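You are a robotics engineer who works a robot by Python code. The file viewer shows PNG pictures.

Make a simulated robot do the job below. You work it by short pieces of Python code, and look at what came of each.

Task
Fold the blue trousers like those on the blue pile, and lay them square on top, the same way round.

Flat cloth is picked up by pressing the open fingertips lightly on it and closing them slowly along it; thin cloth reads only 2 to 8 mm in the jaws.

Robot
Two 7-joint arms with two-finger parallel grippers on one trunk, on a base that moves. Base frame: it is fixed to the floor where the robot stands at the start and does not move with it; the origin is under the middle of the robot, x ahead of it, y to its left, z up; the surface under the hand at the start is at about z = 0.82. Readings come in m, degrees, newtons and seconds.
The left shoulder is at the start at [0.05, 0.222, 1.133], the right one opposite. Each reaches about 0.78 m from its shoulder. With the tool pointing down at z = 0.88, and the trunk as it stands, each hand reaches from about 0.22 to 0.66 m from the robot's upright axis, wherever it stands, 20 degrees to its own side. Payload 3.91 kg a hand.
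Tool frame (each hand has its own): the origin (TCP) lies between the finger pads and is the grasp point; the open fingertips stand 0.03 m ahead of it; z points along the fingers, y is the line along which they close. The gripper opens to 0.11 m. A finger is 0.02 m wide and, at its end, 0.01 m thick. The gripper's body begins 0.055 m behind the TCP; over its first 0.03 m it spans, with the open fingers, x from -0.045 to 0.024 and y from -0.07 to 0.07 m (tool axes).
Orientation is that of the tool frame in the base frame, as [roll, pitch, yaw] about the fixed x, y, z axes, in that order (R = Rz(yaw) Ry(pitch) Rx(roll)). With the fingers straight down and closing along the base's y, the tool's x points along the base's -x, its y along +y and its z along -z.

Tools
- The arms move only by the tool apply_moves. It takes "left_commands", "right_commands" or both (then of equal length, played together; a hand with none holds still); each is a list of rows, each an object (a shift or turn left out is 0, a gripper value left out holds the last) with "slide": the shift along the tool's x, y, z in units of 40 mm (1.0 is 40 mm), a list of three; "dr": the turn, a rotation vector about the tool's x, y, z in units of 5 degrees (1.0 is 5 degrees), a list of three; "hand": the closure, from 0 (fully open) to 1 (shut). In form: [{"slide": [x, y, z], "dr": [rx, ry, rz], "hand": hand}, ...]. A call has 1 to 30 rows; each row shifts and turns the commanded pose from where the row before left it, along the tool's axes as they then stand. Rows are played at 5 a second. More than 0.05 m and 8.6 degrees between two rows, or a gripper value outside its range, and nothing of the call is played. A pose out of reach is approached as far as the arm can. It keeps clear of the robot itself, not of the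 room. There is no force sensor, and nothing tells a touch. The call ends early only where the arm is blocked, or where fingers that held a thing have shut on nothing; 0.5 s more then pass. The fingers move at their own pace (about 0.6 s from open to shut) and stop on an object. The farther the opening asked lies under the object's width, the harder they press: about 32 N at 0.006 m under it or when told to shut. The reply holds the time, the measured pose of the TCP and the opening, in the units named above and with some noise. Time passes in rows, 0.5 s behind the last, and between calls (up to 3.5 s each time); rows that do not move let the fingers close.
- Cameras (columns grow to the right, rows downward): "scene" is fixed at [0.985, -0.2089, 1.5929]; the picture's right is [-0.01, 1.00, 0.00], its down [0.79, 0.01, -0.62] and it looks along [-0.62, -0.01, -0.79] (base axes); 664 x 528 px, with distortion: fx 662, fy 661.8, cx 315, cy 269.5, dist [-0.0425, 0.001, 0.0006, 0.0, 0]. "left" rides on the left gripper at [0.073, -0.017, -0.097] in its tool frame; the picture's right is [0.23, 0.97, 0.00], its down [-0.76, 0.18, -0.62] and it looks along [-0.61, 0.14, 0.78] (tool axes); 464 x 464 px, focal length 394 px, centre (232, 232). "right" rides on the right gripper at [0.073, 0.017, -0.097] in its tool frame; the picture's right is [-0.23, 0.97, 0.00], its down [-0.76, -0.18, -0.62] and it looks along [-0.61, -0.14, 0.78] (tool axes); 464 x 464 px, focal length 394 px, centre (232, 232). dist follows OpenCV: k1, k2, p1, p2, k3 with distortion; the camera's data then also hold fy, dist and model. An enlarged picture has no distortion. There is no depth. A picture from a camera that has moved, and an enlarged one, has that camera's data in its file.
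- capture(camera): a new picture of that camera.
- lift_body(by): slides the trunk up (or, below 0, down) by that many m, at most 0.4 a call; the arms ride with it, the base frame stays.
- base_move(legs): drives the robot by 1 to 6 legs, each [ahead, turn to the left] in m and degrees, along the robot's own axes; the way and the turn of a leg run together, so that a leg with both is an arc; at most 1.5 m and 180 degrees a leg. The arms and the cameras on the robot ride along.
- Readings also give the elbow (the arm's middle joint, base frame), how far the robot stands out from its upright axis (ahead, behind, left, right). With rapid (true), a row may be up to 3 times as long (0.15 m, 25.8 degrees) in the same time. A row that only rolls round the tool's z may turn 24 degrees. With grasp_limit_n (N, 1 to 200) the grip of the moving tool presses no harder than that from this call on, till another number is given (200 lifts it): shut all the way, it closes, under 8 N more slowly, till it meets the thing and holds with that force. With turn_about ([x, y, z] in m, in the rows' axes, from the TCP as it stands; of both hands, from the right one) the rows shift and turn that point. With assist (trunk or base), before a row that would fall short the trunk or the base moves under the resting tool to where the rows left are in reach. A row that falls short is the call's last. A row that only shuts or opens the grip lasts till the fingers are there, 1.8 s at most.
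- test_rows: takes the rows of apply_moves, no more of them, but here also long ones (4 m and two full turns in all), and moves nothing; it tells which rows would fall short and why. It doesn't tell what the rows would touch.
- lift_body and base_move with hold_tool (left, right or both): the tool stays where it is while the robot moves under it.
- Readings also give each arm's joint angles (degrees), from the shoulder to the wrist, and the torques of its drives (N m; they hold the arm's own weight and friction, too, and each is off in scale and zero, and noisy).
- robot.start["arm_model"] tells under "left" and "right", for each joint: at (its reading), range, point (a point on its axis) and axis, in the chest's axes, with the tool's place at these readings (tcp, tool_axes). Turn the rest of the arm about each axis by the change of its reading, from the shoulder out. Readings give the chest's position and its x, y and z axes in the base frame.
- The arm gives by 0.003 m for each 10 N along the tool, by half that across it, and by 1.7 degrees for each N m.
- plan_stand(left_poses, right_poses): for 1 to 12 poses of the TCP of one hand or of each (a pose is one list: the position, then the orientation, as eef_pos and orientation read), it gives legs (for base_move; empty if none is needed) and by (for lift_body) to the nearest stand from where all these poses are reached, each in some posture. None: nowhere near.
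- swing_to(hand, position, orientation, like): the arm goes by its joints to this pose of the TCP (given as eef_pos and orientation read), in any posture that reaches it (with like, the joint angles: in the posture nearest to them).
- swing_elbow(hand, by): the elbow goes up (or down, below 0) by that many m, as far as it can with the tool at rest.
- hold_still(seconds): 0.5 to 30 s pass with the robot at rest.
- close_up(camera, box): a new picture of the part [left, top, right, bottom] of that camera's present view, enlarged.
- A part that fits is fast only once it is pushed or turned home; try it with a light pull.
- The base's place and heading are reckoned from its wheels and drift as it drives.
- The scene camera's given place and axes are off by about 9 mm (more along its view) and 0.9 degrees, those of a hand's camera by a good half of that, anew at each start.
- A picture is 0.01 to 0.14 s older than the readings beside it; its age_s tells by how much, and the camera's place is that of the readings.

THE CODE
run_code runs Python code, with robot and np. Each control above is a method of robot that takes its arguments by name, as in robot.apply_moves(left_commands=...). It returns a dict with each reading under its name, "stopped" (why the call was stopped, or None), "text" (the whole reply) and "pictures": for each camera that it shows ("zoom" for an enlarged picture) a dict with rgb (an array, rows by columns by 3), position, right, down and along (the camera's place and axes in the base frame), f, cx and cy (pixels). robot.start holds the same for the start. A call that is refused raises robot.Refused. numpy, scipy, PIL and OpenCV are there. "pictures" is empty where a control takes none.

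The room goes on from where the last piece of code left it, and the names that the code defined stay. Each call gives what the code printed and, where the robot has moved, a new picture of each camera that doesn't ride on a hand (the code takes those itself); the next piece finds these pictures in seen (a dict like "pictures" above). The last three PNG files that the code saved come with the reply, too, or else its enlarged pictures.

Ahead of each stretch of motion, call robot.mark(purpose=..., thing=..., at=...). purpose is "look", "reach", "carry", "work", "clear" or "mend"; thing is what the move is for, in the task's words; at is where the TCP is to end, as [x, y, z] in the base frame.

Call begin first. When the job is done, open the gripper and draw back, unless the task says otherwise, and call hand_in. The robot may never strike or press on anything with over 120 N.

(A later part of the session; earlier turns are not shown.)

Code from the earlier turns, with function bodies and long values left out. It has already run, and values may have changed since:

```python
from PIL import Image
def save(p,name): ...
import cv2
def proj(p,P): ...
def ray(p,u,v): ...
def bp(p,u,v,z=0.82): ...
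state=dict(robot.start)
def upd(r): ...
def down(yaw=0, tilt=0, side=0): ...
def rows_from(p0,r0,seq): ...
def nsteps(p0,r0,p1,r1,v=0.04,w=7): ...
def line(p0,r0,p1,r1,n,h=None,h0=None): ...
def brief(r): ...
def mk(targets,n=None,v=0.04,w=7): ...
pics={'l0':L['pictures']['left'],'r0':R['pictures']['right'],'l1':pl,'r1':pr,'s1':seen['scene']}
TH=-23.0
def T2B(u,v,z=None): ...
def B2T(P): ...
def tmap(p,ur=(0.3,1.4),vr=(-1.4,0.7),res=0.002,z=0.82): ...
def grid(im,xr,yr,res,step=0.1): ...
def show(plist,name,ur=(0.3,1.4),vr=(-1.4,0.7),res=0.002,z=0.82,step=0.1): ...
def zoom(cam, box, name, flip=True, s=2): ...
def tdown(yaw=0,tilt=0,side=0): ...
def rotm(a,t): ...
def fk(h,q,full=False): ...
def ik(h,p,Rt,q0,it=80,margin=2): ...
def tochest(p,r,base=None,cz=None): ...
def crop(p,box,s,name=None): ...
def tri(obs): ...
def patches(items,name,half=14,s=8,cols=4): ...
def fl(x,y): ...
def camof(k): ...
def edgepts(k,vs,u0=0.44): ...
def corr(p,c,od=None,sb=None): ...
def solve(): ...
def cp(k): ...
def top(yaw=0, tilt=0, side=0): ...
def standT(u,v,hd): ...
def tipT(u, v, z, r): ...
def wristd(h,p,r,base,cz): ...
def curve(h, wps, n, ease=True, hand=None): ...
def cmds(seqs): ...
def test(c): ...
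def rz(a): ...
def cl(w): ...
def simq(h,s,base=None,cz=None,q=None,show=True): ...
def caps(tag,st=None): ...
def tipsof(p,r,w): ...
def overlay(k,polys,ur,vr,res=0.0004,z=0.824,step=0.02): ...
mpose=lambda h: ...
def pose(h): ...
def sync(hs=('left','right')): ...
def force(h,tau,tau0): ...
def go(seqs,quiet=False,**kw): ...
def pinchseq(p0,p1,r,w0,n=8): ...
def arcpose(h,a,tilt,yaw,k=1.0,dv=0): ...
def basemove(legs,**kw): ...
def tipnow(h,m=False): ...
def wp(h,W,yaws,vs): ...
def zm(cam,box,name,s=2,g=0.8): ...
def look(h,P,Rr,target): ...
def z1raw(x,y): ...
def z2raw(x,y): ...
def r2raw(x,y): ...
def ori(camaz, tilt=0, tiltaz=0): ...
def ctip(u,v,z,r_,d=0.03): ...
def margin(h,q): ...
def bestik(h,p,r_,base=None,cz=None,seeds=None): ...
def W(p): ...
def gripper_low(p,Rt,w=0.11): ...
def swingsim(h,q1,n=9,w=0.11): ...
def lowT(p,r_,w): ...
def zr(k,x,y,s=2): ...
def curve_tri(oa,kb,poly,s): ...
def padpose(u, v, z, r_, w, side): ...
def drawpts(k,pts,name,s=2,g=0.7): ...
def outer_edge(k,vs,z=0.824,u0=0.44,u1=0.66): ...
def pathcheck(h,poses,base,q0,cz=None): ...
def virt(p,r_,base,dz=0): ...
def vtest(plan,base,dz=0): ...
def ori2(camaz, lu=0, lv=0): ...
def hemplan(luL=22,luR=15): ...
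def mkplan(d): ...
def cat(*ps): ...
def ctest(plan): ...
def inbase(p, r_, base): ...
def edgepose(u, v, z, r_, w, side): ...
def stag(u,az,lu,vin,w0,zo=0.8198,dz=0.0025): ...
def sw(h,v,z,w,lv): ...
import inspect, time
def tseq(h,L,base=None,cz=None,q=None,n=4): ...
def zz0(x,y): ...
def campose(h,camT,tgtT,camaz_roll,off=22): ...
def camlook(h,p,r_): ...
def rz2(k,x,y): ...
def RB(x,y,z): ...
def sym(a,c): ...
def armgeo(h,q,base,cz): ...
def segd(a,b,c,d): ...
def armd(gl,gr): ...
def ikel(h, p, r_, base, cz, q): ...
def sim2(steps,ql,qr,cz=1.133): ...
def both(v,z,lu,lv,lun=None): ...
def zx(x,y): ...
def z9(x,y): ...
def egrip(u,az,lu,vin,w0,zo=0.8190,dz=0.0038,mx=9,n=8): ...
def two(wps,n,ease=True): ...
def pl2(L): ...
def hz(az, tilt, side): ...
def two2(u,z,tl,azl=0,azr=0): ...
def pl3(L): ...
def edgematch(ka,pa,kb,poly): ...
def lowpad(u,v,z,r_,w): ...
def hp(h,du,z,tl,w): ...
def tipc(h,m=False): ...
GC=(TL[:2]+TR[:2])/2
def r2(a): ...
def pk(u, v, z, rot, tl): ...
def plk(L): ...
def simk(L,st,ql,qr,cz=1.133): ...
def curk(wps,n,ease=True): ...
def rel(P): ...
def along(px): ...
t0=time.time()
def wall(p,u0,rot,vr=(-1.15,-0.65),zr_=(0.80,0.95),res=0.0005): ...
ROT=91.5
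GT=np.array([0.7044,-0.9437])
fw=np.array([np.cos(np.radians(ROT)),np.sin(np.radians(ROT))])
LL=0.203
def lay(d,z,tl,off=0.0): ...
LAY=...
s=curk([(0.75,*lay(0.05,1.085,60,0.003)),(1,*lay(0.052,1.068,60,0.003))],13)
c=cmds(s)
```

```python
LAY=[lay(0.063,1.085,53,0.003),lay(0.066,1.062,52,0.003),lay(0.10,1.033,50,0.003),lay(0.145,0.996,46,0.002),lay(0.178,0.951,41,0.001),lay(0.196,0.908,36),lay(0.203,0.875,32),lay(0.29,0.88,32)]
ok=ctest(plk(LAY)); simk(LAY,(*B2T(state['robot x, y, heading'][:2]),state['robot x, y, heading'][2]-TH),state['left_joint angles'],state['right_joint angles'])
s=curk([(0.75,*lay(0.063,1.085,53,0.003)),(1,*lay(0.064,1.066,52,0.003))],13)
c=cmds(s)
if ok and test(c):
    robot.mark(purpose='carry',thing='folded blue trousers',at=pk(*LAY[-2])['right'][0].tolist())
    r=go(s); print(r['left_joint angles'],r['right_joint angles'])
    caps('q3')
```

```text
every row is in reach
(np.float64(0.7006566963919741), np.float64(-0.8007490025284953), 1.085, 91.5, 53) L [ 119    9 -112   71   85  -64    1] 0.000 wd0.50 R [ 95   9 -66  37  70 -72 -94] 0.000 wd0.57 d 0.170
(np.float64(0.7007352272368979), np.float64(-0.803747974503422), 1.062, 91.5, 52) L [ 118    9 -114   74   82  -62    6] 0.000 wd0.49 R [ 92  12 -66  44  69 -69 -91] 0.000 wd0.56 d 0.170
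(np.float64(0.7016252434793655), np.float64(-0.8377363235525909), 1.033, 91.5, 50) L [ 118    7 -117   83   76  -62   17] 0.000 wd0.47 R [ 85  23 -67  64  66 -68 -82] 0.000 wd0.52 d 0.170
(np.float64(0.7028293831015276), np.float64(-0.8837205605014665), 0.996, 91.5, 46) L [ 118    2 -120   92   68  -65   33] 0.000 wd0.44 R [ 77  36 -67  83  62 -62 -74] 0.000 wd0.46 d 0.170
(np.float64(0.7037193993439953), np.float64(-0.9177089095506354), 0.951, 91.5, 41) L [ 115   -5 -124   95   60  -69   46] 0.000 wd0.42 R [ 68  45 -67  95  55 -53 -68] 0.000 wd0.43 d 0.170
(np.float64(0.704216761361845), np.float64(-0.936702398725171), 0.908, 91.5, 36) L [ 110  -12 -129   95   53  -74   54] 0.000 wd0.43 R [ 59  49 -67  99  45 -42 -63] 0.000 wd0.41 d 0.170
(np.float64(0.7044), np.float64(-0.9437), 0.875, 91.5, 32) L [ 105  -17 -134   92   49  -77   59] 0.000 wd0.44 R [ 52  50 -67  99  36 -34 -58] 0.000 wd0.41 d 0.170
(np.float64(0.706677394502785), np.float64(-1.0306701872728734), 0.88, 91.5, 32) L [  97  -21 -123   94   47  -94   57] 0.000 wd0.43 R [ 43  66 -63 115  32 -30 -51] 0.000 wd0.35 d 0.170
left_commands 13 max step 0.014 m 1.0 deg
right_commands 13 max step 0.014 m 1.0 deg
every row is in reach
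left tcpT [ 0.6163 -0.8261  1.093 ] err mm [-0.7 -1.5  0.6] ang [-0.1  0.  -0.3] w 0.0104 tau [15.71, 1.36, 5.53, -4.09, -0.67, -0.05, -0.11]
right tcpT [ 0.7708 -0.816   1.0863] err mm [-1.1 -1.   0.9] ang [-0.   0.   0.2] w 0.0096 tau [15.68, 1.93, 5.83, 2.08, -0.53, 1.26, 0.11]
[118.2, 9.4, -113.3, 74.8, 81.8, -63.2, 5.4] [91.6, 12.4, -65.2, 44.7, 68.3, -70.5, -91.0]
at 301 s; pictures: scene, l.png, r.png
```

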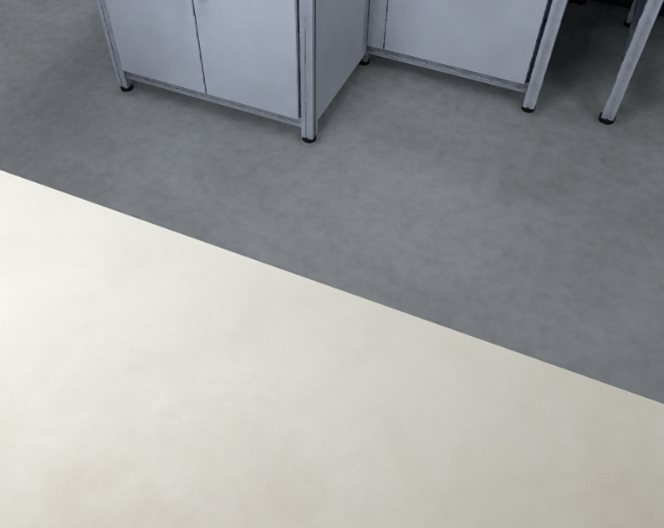

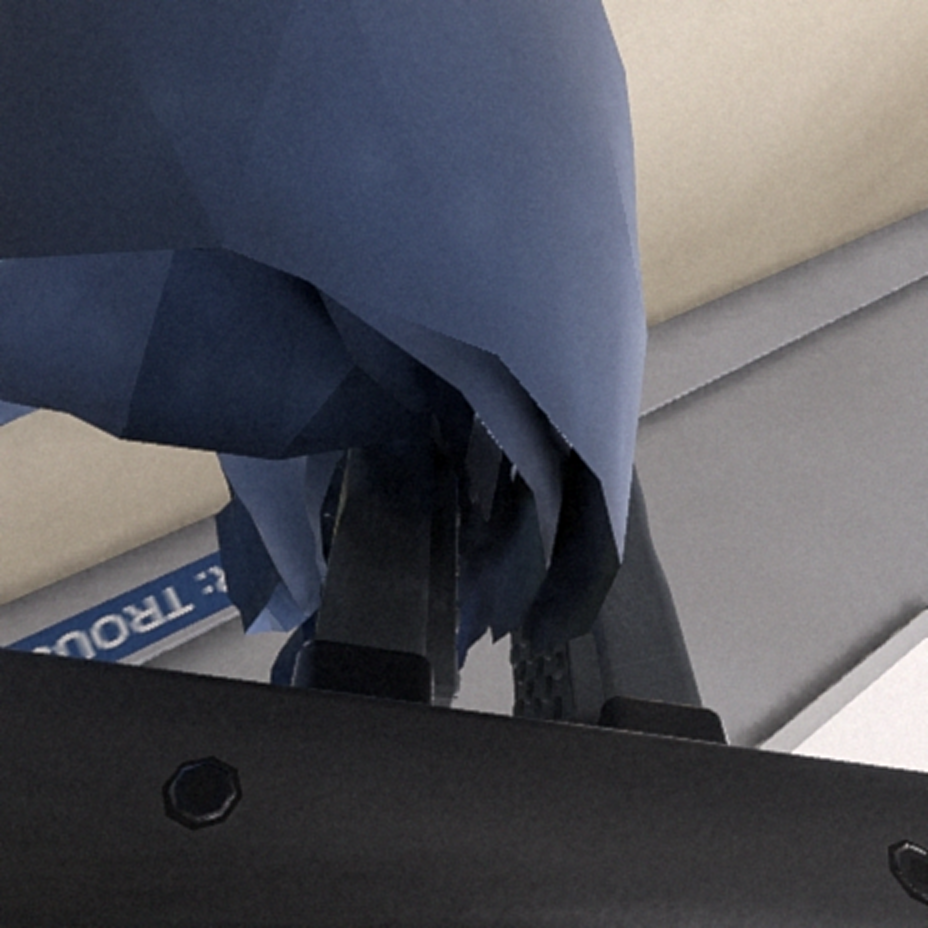

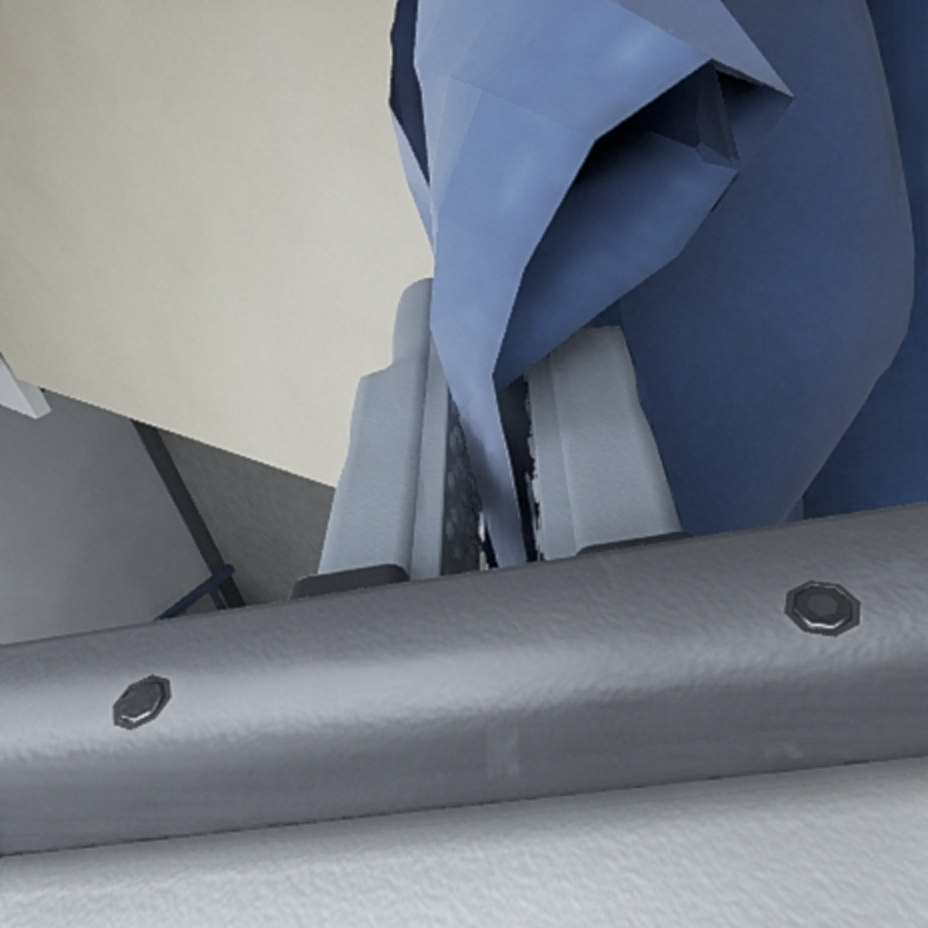

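```python
tl_=tipc('left',True); print(tl_,tipc('right',True))
for k in('rq2','rq3'):
    cam=cp(k); o=B2T(cam['position'])
    pts={'rq2':[(790,0),(825,130),(846,270),(838,335),(790,437),(757,500)],'rq3':[(868,0),(895,120),(913,250),(906,335),(876,383),(803,492)]}[k]
    T=tl_ if k=='rq3' else np.array([0.5507,-0.8606,1.1128])
    for px in pts:
        _,x,y=zr(k,*px); d=B2T(ray(cam,x,y))
        print(k,px,[ (np.round(o+d*(T[0]-du-o[0])/d[0]-T,3).tolist()) for du in(0.04,0.07,0.10)])
```

```text
[ 0.62617482 -0.8085666   1.070747  ] [ 0.77338687 -0.79755632  1.06277133]
rq2 (790, 0) [[-0.04, 0.352, -1.737], [-0.07, 0.403, -1.96], [-0.1, 0.453, -2.184]]
rq2 (825, 130) [[-0.04, 0.104, -0.818], [-0.07, 0.125, -0.93], [-0.1, 0.145, -1.041]]
rq2 (846, 270) [[-0.04, 0.02, -0.467], [-0.07, 0.03, -0.536], [-0.1, 0.04, -0.605]]
rq2 (838, 335) [[-0.04, 0.007, -0.371], [-0.07, 0.016, -0.428], [-0.1, 0.024, -0.485]]
rq2 (790, 437) [[-0.04, 0.008, -0.256], [-0.07, 0.017, -0.299], [-0.1, 0.025, -0.342]]
rq2 (757, 500) [[-0.04, 0.01, -0.2], [-0.07, 0.019, -0.237], [-0.1, 0.028, -0.274]]
rq3 (868, 0) [[-0.04, 0.459, -1.689], [-0.07, 0.525, -1.907], [-0.1, 0.591, -2.124]]
rq3 (895, 120) [[-0.04, 0.172, -0.854], [-0.07, 0.203, -0.969], [-0.1, 0.233, -1.085]]
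rq3 (913, 250) [[-0.04, 0.061, -0.511], [-0.07, 0.078, -0.584], [-0.1, 0.096, -0.658]]
rq3 (906, 335) [[-0.04, 0.03, -0.382], [-0.07, 0.043, -0.44], [-0.1, 0.056, -0.498]]
rq3 (876, 383) [[-0.04, 0.028, -0.322], [-0.07, 0.041, -0.373], [-0.1, 0.054, -0.423]]
rq3 (803, 492) [[-0.04, 0.027, -0.214], [-0.07, 0.04, -0.252], [-0.1, 0.053, -0.289]]
at 301 s; pictures: none, as the robot has not moved
```

```python
for k,g_ in(('rq2',np.array([0.624,-0.8536,1.1075])),('rq3',(tipc('left',True)+tipc('right',True))/2)):
    cam=cp(k); o=B2T(cam['position']); print(np.round(o-g_,3))
    pts={'rq2':[(790,0),(825,130),(846,270),(838,335),(790,437),(757,500)],'rq3':[(868,0),(895,120),(913,250),(906,335),(876,383),(803,492)]}[k]
    for px in pts:
        _,x,y=zr(k,*px); d=B2T(ray(cam,x,y))
        print(k,px,[ (np.round(o+d*(g_[2]-dz-o[2])/d[2]-g_,3).tolist()) for dz in(0.05,0.12,0.18)])
z=zm('right',[344,0,464,260],'z1.png',s=2,g=0.5)
```

```text
[ 0.134 -0.069  0.107]
rq2 (790, 0) [[0.113, -0.033, -0.05], [0.103, -0.017, -0.12], [0.095, -0.004, -0.18]]
rq2 (825, 130) [[0.091, -0.04, -0.05], [0.073, -0.028, -0.12], [0.057, -0.017, -0.18]]
rq2 (846, 270) [[0.065, -0.046, -0.05], [0.035, -0.036, -0.12], [0.009, -0.027, -0.18]]
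rq2 (838, 335) [[0.052, -0.046, -0.05], [0.015, -0.035, -0.12], [-0.016, -0.027, -0.18]]
rq2 (790, 437) [[0.025, -0.038, -0.05], [-0.023, -0.024, -0.12], [-0.065, -0.012, -0.18]]
rq2 (757, 500) [[0.005, -0.031, -0.05], [-0.052, -0.015, -0.12], [-0.101, -0.0, -0.18]]
[ 0.132 -0.086  0.095]
rq3 (868, 0) [[0.112, -0.042, -0.05], [0.102, -0.021, -0.12], [0.094, -0.003, -0.18]]
rq3 (895, 120) [[0.094, -0.047, -0.05], [0.076, -0.029, -0.12], [0.06, -0.013, -0.18]]
rq3 (913, 250) [[0.073, -0.052, -0.05], [0.044, -0.036, -0.12], [0.02, -0.021, -0.18]]
rq3 (906, 335) [[0.057, -0.052, -0.05], [0.02, -0.036, -0.12], [-0.011, -0.022, -0.18]]
rq3 (876, 383) [[0.046, -0.048, -0.05], [0.004, -0.03, -0.12], [-0.031, -0.014, -0.18]]
rq3 (803, 492) [[0.015, -0.035, -0.05], [-0.041, -0.01, -0.12], [-0.089, 0.011, -0.18]]
at 301 s; pictures: z1.png
```

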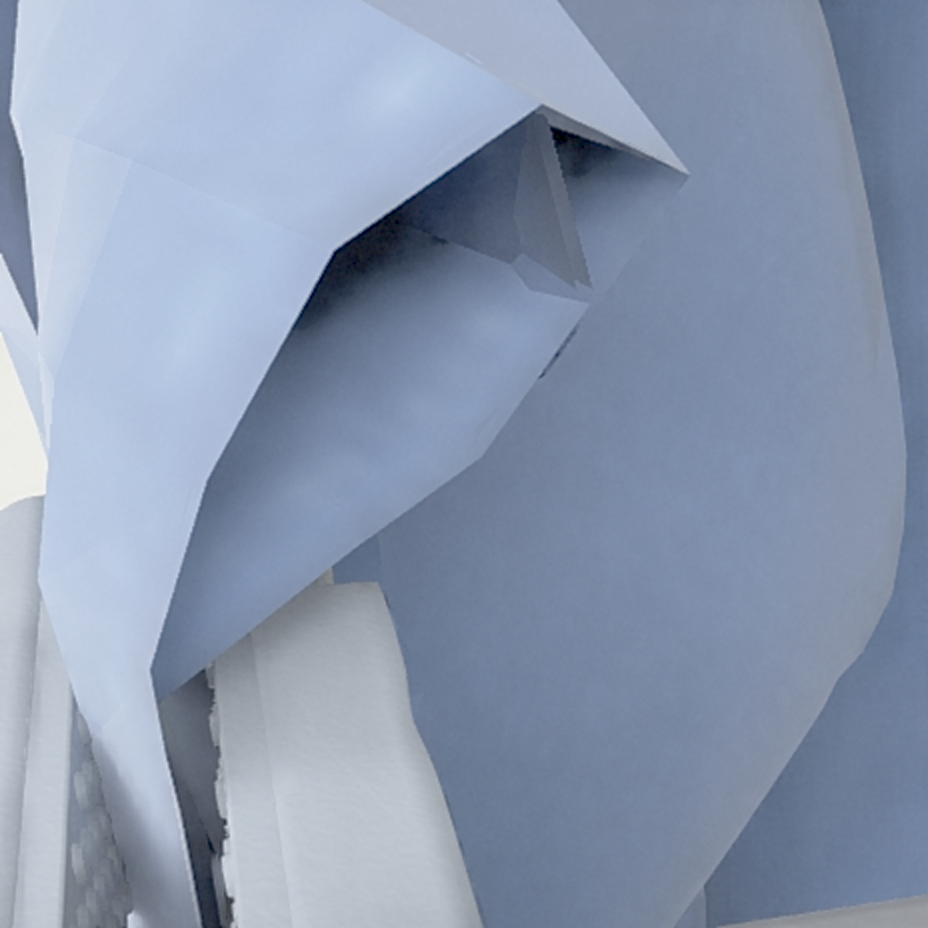

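```python
cam=cp('sy9'); o=B2T(cam['position'])
P=pk(0.462,GC[1],0.97,0,26); tl0_=B2T(P['left'][0]+P['left'][1].apply([0,0,0.03])); tr0_=B2T(P['right'][0]+P['right'][1].apply([0,0,0.03])); print(tl0_,tr0_)
print([np.round(proj(cam,T2B(*t))[0]) for t in(tl0_,tr0_)])
for nm,px,ref,dist in[('top fold',(362,192),tl0_,0.13),('top fold',(362,192),tl0_,0.12),('mid fold',(349,275),tl0_,0.125),('top band',(118,179),tr0_,0.112)]:
    d=B2T(ray(cam,*px)); oc=o-ref; B_=oc@d; D=B_**2-(oc@oc-dist**2)
    print(nm,[np.round(o+t*d-ref,3) for t in(-B_-np.sqrt(max(D,0)),-B_+np.sqrt(max(D,0)))])
for px in[(308,389),(84,281),(200,343)]: print(px,np.round(B2T(bp(cam,*px,0.828)),3))
for tl in(44,40,36):
    for d_ in(0.0,0.02):
        x=lay(d_,1.055,tl); print(tl,d_,round(x[1],3),round(wristd('right',*pk(*x)['right'],state['robot x, y, heading'],1.1323),3))
```

```text
[ 0.45728133 -0.092       0.97230145] [ 0.46671867 -0.24        0.96769855]
[array([282., 210.]), array([179., 184.])]
top fold [array([0.003, 0.106, 0.076]), array([-0.104,  0.07 , -0.034])]
top fold [array([-0.009,  0.101,  0.063]), array([-0.092,  0.074, -0.022])]
mid fold [array([ 0.05 ,  0.113, -0.017]), array([ 0.004,  0.097, -0.079])]
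top band [array([ 0.083, -0.019,  0.073]), array([-0.001, -0.107, -0.033])]
(308, 389) [0.605 0.01  0.828]
(84, 281) [ 0.579 -0.357  0.828]
(200, 343) [ 0.601 -0.15   0.828]
44 0.0 -0.741 0.591
44 0.02 -0.761 0.573
40 0.0 -0.741 0.581
40 0.02 -0.761 0.563
36 0.0 -0.741 0.571
36 0.02 -0.761 0.553
at 301 s; pictures: none, as the robot has not moved
```

```python
s=curk([(0.55,*lay(0.025,1.072,42)),(1,*lay(-0.002,1.058,37))],10)
c=cmds(s)
if test(c):
    r=go(s); print(r['left_joint angles'],r['right_joint angles'])
    caps('q4')
```

```text
left_commands 10 max step 0.007 m 2.3 deg
right_commands 10 max step 0.007 m 2.3 deg
every row is in reach
left tcpT [ 0.6152 -0.7686  1.0795] err mm [-0.3 -0.9  1.4] ang [-0.3  0.2  0. ] w 0.0104 tau [16.52, 0.75, 5.13, -4.45, -0.92, -0.27, -0.04]
right tcpT [ 0.769  -0.758   1.0739] err mm [-1.4 -1.4  1.1] ang [ 0.  -0.1 -0.2] w 0.0096 tau [16.66, 0.93, 5.03, 3.21, -0.1, 1.72, -0.01]
[116.1, 7.7, -121.7, 72.2, 66.2, -57.1, 11.0] [87.6, 6.4, -62.4, 35.1, 65.4, -50.0, -94.3]
at 305 s; pictures: scene, l.png, r.png
```

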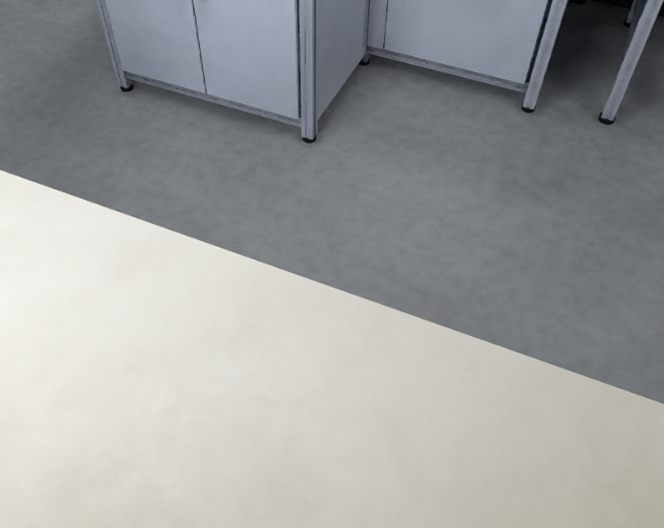

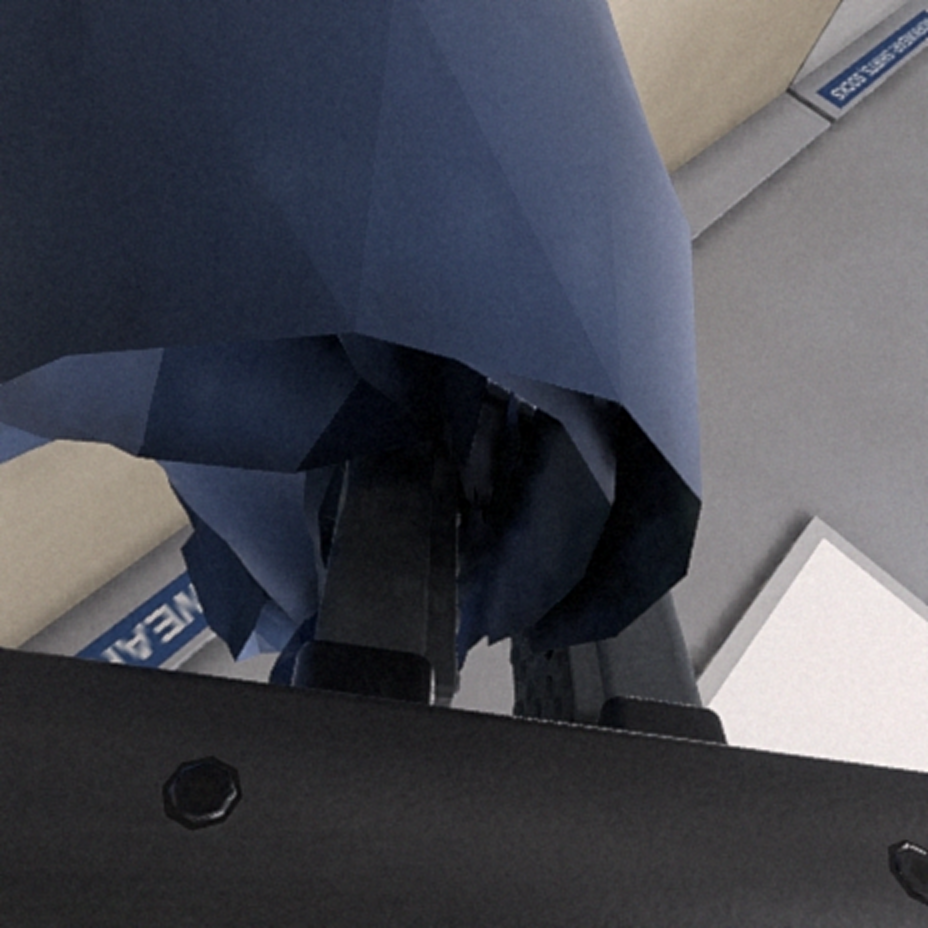

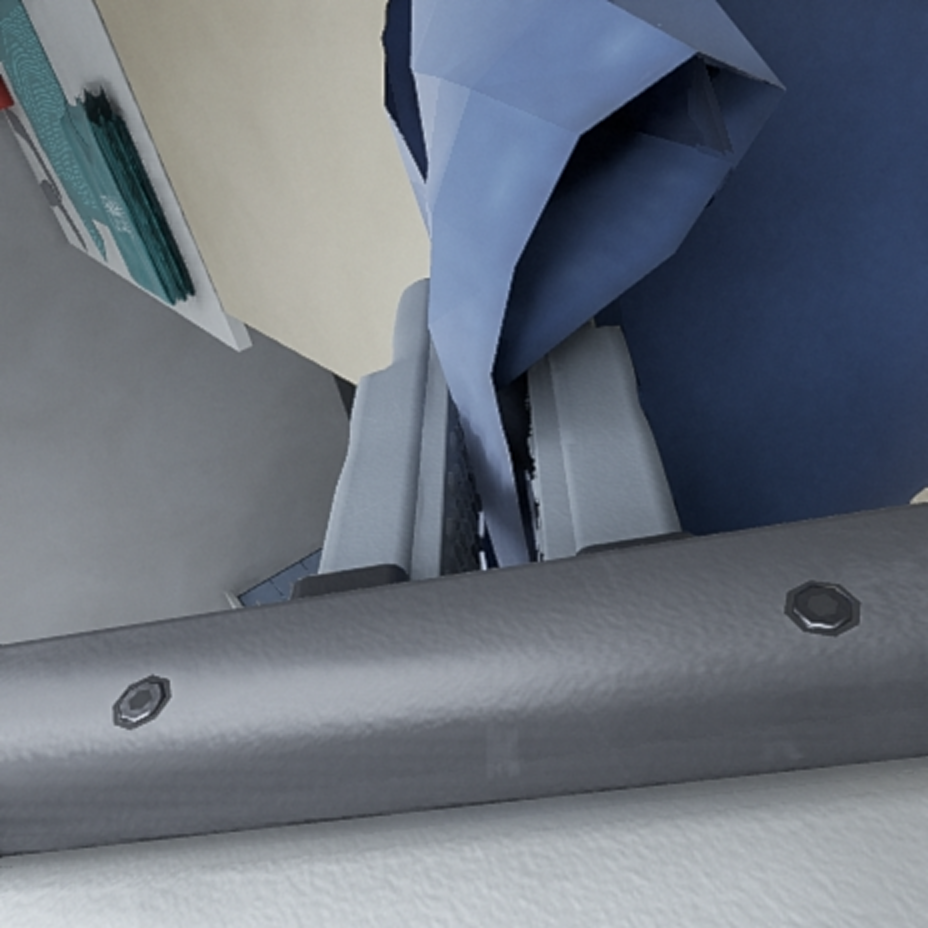

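```python
def relrays(k,T,pxs,ts=(0.06,0.09,0.12,0.15,0.18)):
    cam=cp(k); o=B2T(cam['position']); print(k,'cam',np.round(o-T,3))
    for px in pxs:
        _,x,y=zr(k,*px); d=B2T(ray(cam,x,y)); d/=np.linalg.norm(d)
        print(px,[(np.round(o+t*d-T,3).tolist()) for t in ts])
T=tipc('left',True); print(T)
relrays('lq4',T,[(690,570),(700,500),(620,403),(350,335),(160,348),(65,355),(0,385),(0,425),(140,457),(298,470)])
z=zm('left',[0,120,360,340],'z1.png',s=2,g=0.45)
```

```text
[ 0.62486266 -0.74594619  1.06236999]
lq4 cam [-0.107 -0.084  0.037]
(690, 570) [[-0.059, -0.047, 0.042], [-0.036, -0.029, 0.045], [-0.012, -0.01, 0.047], [0.011, 0.008, 0.05], [0.035, 0.026, 0.052]]
(700, 500) [[-0.062, -0.044, 0.04], [-0.04, -0.024, 0.041], [-0.018, -0.003, 0.042], [0.005, 0.017, 0.043], [0.027, 0.037, 0.044]]
(620, 403) [[-0.064, -0.043, 0.031], [-0.042, -0.022, 0.027], [-0.02, -0.001, 0.024], [0.001, 0.019, 0.02], [0.023, 0.04, 0.017]]
(350, 335) [[-0.062, -0.053, 0.013], [-0.039, -0.037, 0.0], [-0.017, -0.022, -0.012], [0.006, -0.007, -0.025], [0.029, 0.009, -0.037]]
(160, 348) [[-0.061, -0.064, 0.005], [-0.037, -0.054, -0.011], [-0.014, -0.044, -0.028], [0.009, -0.034, -0.044], [0.032, -0.023, -0.06]]
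(65, 355) [[-0.061, -0.069, 0.002], [-0.038, -0.061, -0.016], [-0.015, -0.054, -0.034], [0.008, -0.047, -0.051], [0.031, -0.039, -0.069]]
(0, 385) [[-0.06, -0.073, 0.001], [-0.037, -0.068, -0.017], [-0.014, -0.063, -0.035], [0.01, -0.057, -0.053], [0.033, -0.052, -0.071]]
(0, 425) [[-0.059, -0.075, 0.003], [-0.035, -0.07, -0.015], [-0.011, -0.065, -0.032], [0.013, -0.061, -0.049], [0.038, -0.056, -0.067]]
(140, 457) [[-0.056, -0.069, 0.009], [-0.031, -0.061, -0.005], [-0.006, -0.054, -0.02], [0.02, -0.046, -0.034], [0.045, -0.039, -0.048]]
(298, 470) [[-0.055, -0.061, 0.016], [-0.03, -0.049, 0.006], [-0.004, -0.038, -0.005], [0.022, -0.026, -0.015], [0.047, -0.015, -0.026]]
at 305 s; pictures: z1.png
```

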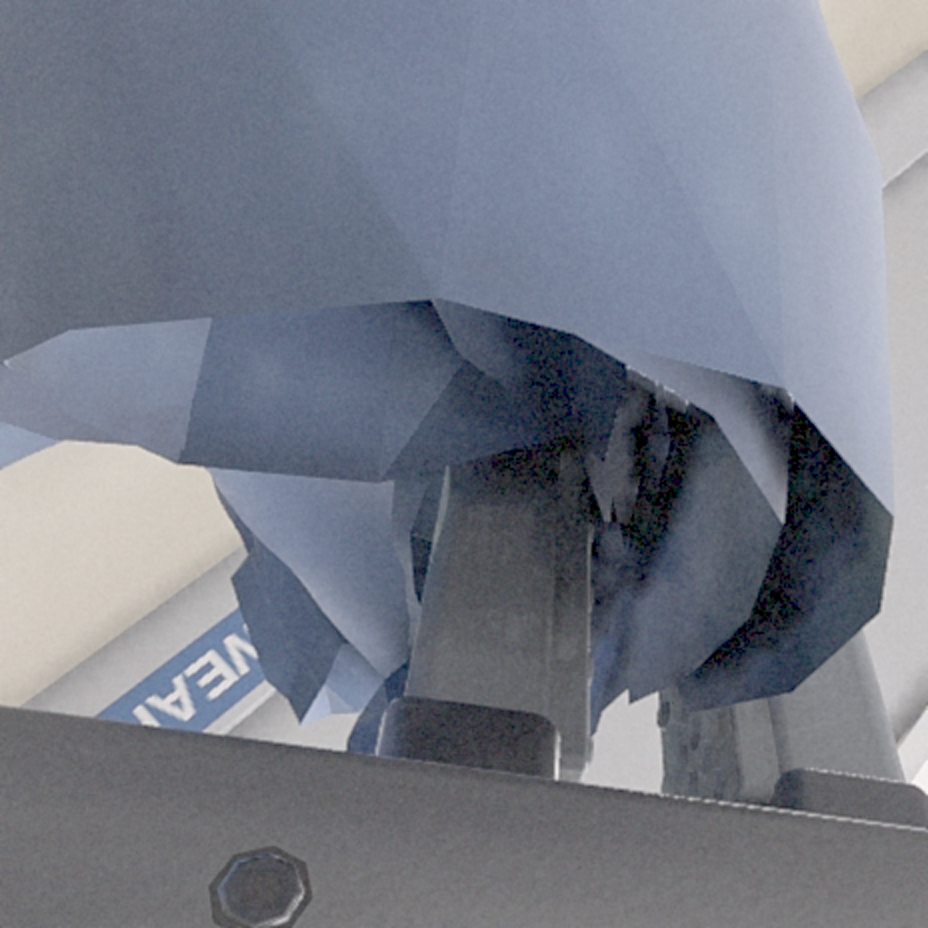

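```python
s=curk([(0.16,*lay(0.014,1.043,41)),(0.4,*lay(0.05,1.026,49)),(0.68,*lay(0.095,0.997,53)),(1,*lay(0.145,0.955,50))],16)
c=cmds(s); ctest(plk([lay(0.145,0.955,50),lay(0.183,0.911,44),lay(0.203,0.877,37),lay(0.29,0.882,34)]))
if test(c):
    robot.mark(purpose='carry',thing='folded blue trousers',at=pk(*lay(0.203,0.877,37))['right'][0].tolist())
    r=go(s); print(r['left_joint angles'],r['right_joint angles'])
    caps('q5')
    for k,nm in(('lq5','l.png'),('rq5','r.png')):
        Image.fromarray(cv2.resize(np.clip((pics[k]['rgb']/255.)**0.6*255,0,255).astype(np.uint8),None,fx=2,fy=2,interpolation=cv2.INTER_CUBIC)).save(nm)
```

```text
left_commands 16 max step 0.015 m 2.4 deg
right_commands 16 max step 0.015 m 2.4 deg
every row is in reach
every row is in reach
left tcpT [ 0.6191 -0.91    0.9819] err mm [-0.1 -0.6  1.3] ang [ 0. -0. -0.] w 0.0103 tau [13.79, 1.25, 5.25, -2.69, -0.39, -0.43, -0.01]
right tcpT [ 0.7737 -0.9006  0.9751] err mm [-0.4 -0.9  1.3] ang [0.2 0.  0.3] w 0.0096 tau [13.54, 1.62, 8.8, 0.47, -0.47, 0.54, -0.08]
[113.4, 2.8, -120.3, 91.1, 66.2, -63.4, 34.4] [74.7, 35.2, -68.5, 82.2, 61.6, -62.4, -75.1]
at 309 s; pictures: scene, l.png, r.png
```

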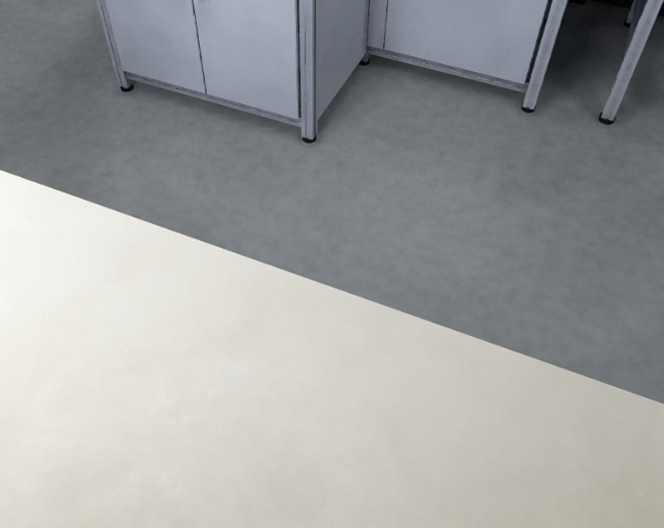

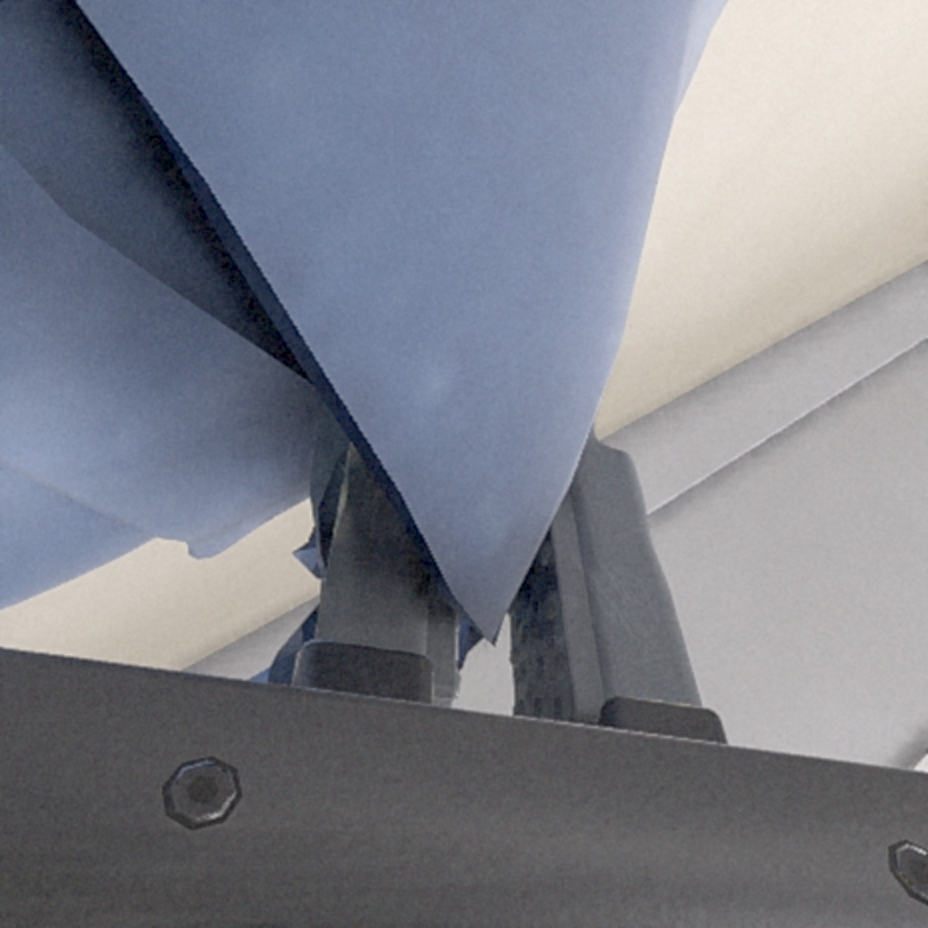

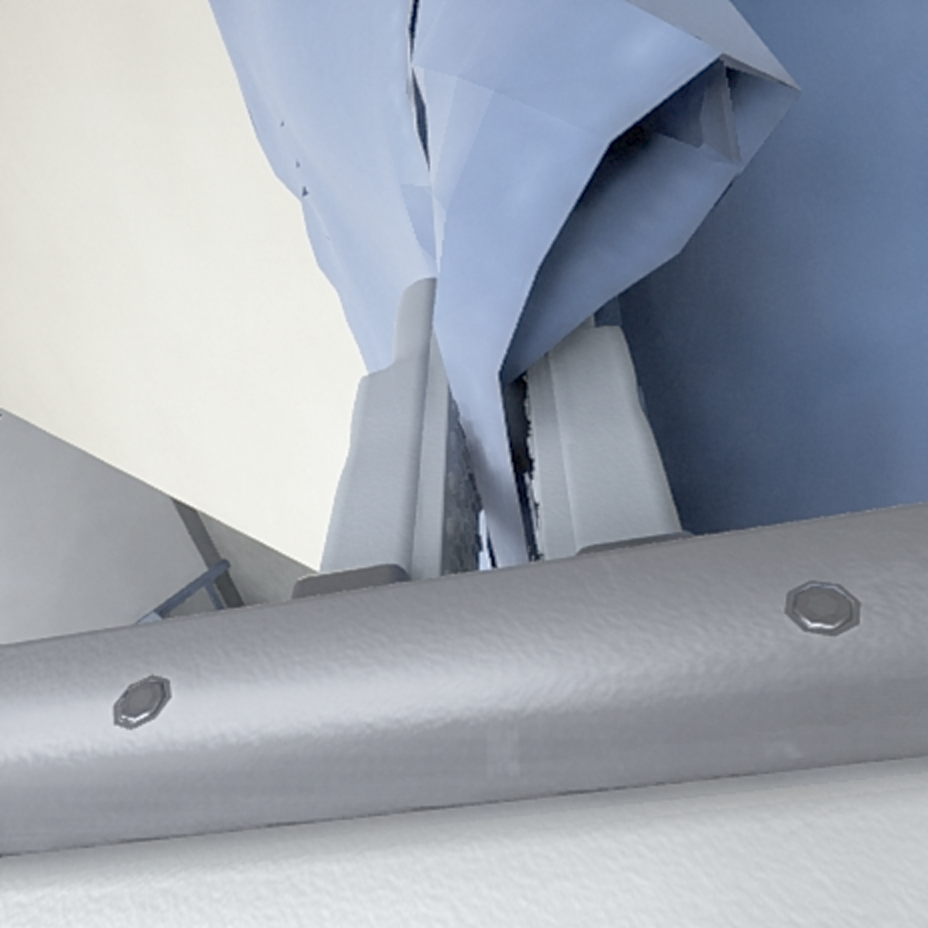

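```python
for px in[(197,558),(188,543),(160,538),(0,607),(305,498)]:
    print(px,[np.round(B2T(bp(*zr('lq5',*px),z_)),3).tolist() for z_ in(0.85,0.857)])
for px in[(208,0),(275,172),(305,222),(340,295),(368,372)]:
    print('seat edge',px,[np.round(B2T(bp(*zr('rq5',*px),z_)),3).tolist() for z_ in(0.865,0.88)])
X,e=tri([zr('lq5',197,558),(cp('r3'),724-464,184)]); print(B2T(X),e)
```

```text
(197, 558) [[0.902, -0.903, 0.85], [0.886, -0.906, 0.857]]
(188, 543) [[0.881, -0.907, 0.85], [0.866, -0.909, 0.857]]
(160, 538) [[0.864, -0.919, 0.85], [0.849, -0.921, 0.857]]
(0, 607) [[0.861, -0.986, 0.85], [0.846, -0.985, 0.857]]
(305, 498) [[0.892, -0.843, 0.85], [0.876, -0.848, 0.857]]
seat edge (208, 0) [[0.835, -0.687, 0.865], [0.835, -0.71, 0.88]]
seat edge (275, 172) [[0.774, -0.693, 0.865], [0.779, -0.716, 0.88]]
seat edge (305, 222) [[0.754, -0.702, 0.865], [0.761, -0.725, 0.88]]
seat edge (340, 295) [[0.724, -0.71, 0.865], [0.733, -0.732, 0.88]]
seat edge (368, 372) [[0.687, -0.713, 0.865], [0.699, -0.735, 0.88]]
[ 0.88416733 -0.90893899  0.86089686] [array([-1.2,  3.8]), array([-0. , -2.1])]
at 309 s; pictures: none, as the robot has not moved
```

```python
s=curk([(0.55,*lay(0.183,0.912,44)),(1,*lay(0.203,0.878,37))],10)
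c=cmds(s)
if test(c):
    r=go(s); print(r['left_joint angles'],r['right_joint angles'])
    caps('q6')
    for k,nm in(('lq6','l.png'),('rq6','r.png')):
        Image.fromarray(cv2.resize(np.clip((pics[k]['rgb']/255.)**0.7*255,0,255).astype(np.uint8),None,fx=2,fy=2,interpolation=cv2.INTER_CUBIC)).save(nm)
```

```text
left_commands 10 max step 0.013 m 1.8 deg
right_commands 10 max step 0.013 m 1.8 deg
every row is in reach
left tcpT [ 0.6205 -0.9729  0.9025] err mm [-0.4 -0.3  4.4] ang [ 0.7 -0.6  0.1] w 0.0104 tau [9.28, -0.91, 4.35, -0.26, 0.31, 0.26, 0.13]
right tcpT [ 0.7748 -0.9611  0.8987] err mm [-0.9  0.4  5.9] ang [ 1.2 -0.8  0.2] w 0.0097 tau [6.93, 5.31, 5.0, -0.15, 0.01, -0.76, -0.16]
[100.5, -9.4, -124.4, 93.3, 45.6, -80.9, 52.0] [55.1, 50.0, -66.9, 99.4, 41.7, -38.8, -61.8]
at 311 s; pictures: scene, l.png, r.png
```

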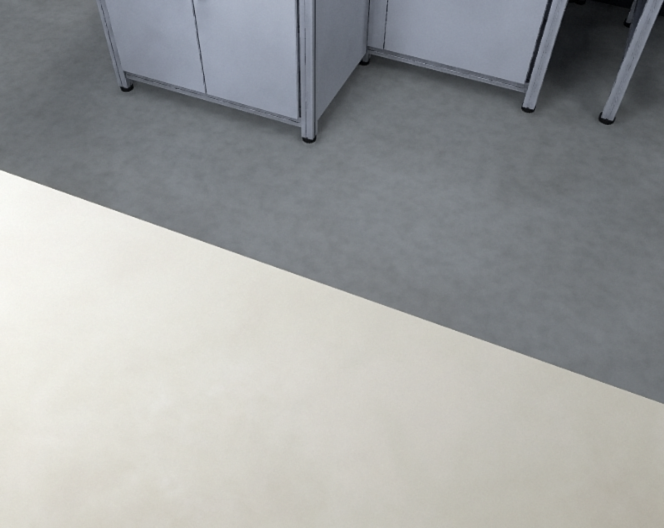

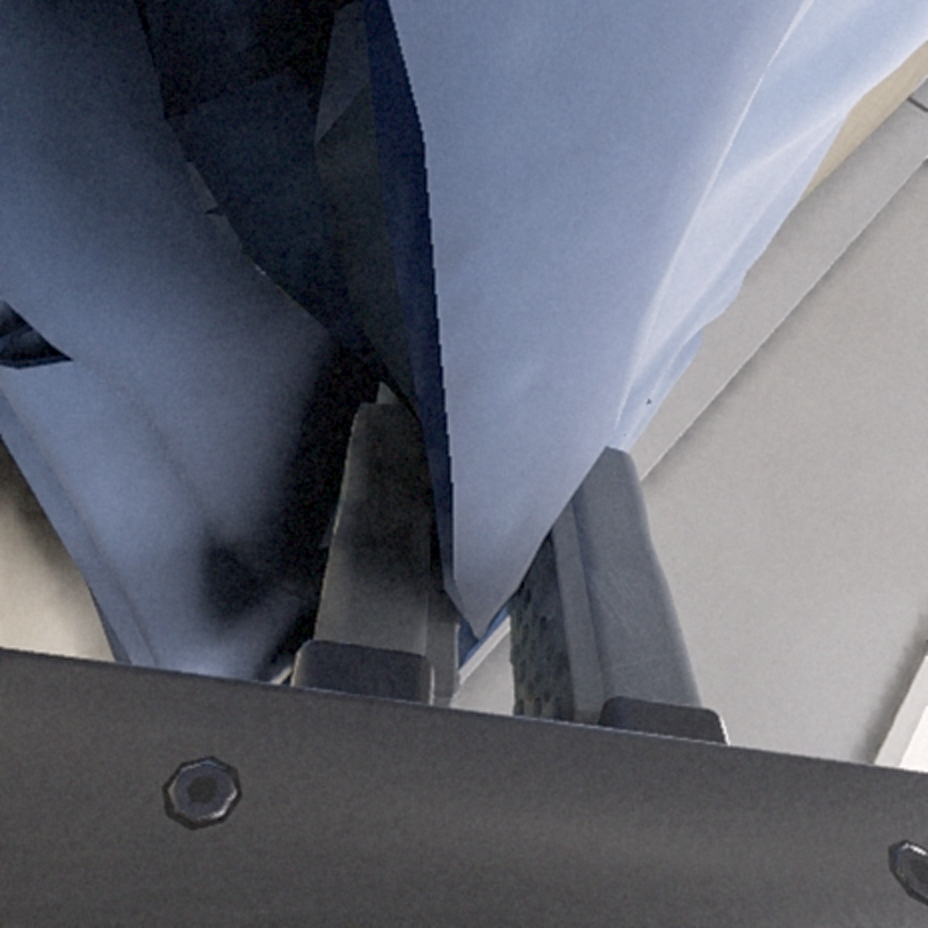

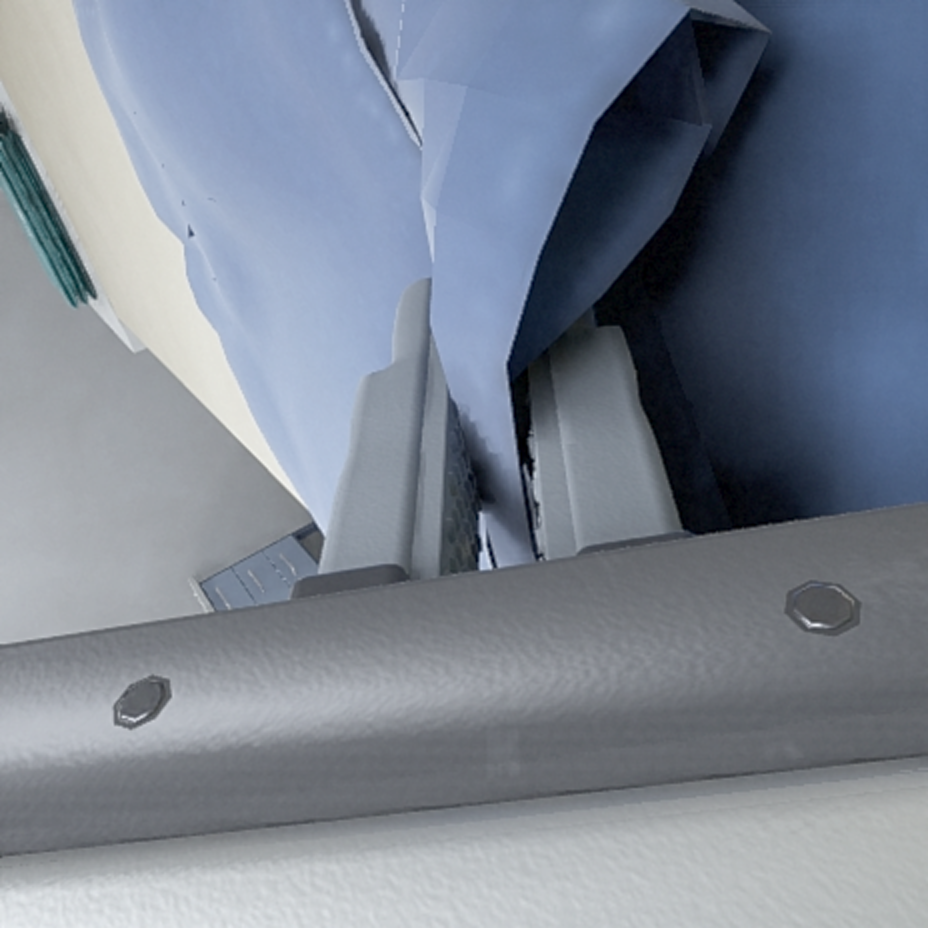

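```python
print(tipc('left',True),tipc('right',True))
for px in[(0,435),(85,580),(110,650),(0,390),(100,560),(130,660),(72,360),(0,300),(165,120),(260,270)]:
    print(px,[np.round(B2T(bp(*zr('lq6',*px),z_)),3).tolist() for z_ in(0.84,0.85,0.86)])
for px in[(75,0),(105,90),(187,245),(215,330),(300,495)]:
    print('seat edge',px,[np.round(B2T(bp(*zr('rq6',*px),z_)),3).tolist() for z_ in(0.87,0.88,0.89)])
z=zm('left',[0,0,300,340],'z1.png',s=2,g=0.4)
z=zm('right',[240,0,464,280],'z2.png',s=2,g=0.4)
```

```text
[ 0.63017061 -0.94986548  0.88591524] [ 0.77732362 -0.93670615  0.88135977]
(0, 435) [[0.639, -1.012, 0.84], [0.625, -1.014, 0.85], [0.61, -1.017, 0.86]]
(85, 580) [[0.702, -1.008, 0.84], [0.68, -1.011, 0.85], [0.658, -1.015, 0.86]]
(110, 650) [[0.749, -1.009, 0.84], [0.721, -1.012, 0.85], [0.693, -1.015, 0.86]]
(0, 390) [[0.63, -1.009, 0.84], [0.616, -1.012, 0.85], [0.603, -1.015, 0.86]]
(100, 560) [[0.698, -1.003, 0.84], [0.676, -1.007, 0.85], [0.655, -1.011, 0.86]]
(130, 660) [[0.767, -1.005, 0.84], [0.737, -1.008, 0.85], [0.706, -1.012, 0.86]]
(72, 360) [[0.632, -0.998, 0.84], [0.618, -1.002, 0.85], [0.605, -1.007, 0.86]]
(0, 300) [[0.613, -1.005, 0.84], [0.602, -1.008, 0.85], [0.591, -1.012, 0.86]]
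(165, 120) [[0.596, -0.977, 0.84], [0.587, -0.984, 0.85], [0.578, -0.991, 0.86]]
(260, 270) [[0.635, -0.959, 0.84], [0.621, -0.968, 0.85], [0.607, -0.978, 0.86]]
seat edge (75, 0) [[0.848, -0.624, 0.87], [0.847, -0.678, 0.88], [0.845, -0.731, 0.89]]
seat edge (105, 90) [[0.811, -0.606, 0.87], [0.814, -0.662, 0.88], [0.817, -0.718, 0.89]]
seat edge (187, 245) [[0.74, -0.647, 0.87], [0.752, -0.697, 0.88], [0.764, -0.748, 0.89]]
seat edge (215, 330) [[0.689, -0.629, 0.87], [0.708, -0.682, 0.88], [0.726, -0.735, 0.89]]
seat edge (300, 495) [[0.598, -0.673, 0.87], [0.628, -0.72, 0.88], [0.657, -0.768, 0.89]]
at 311 s; pictures: z1.png, z2.png
```

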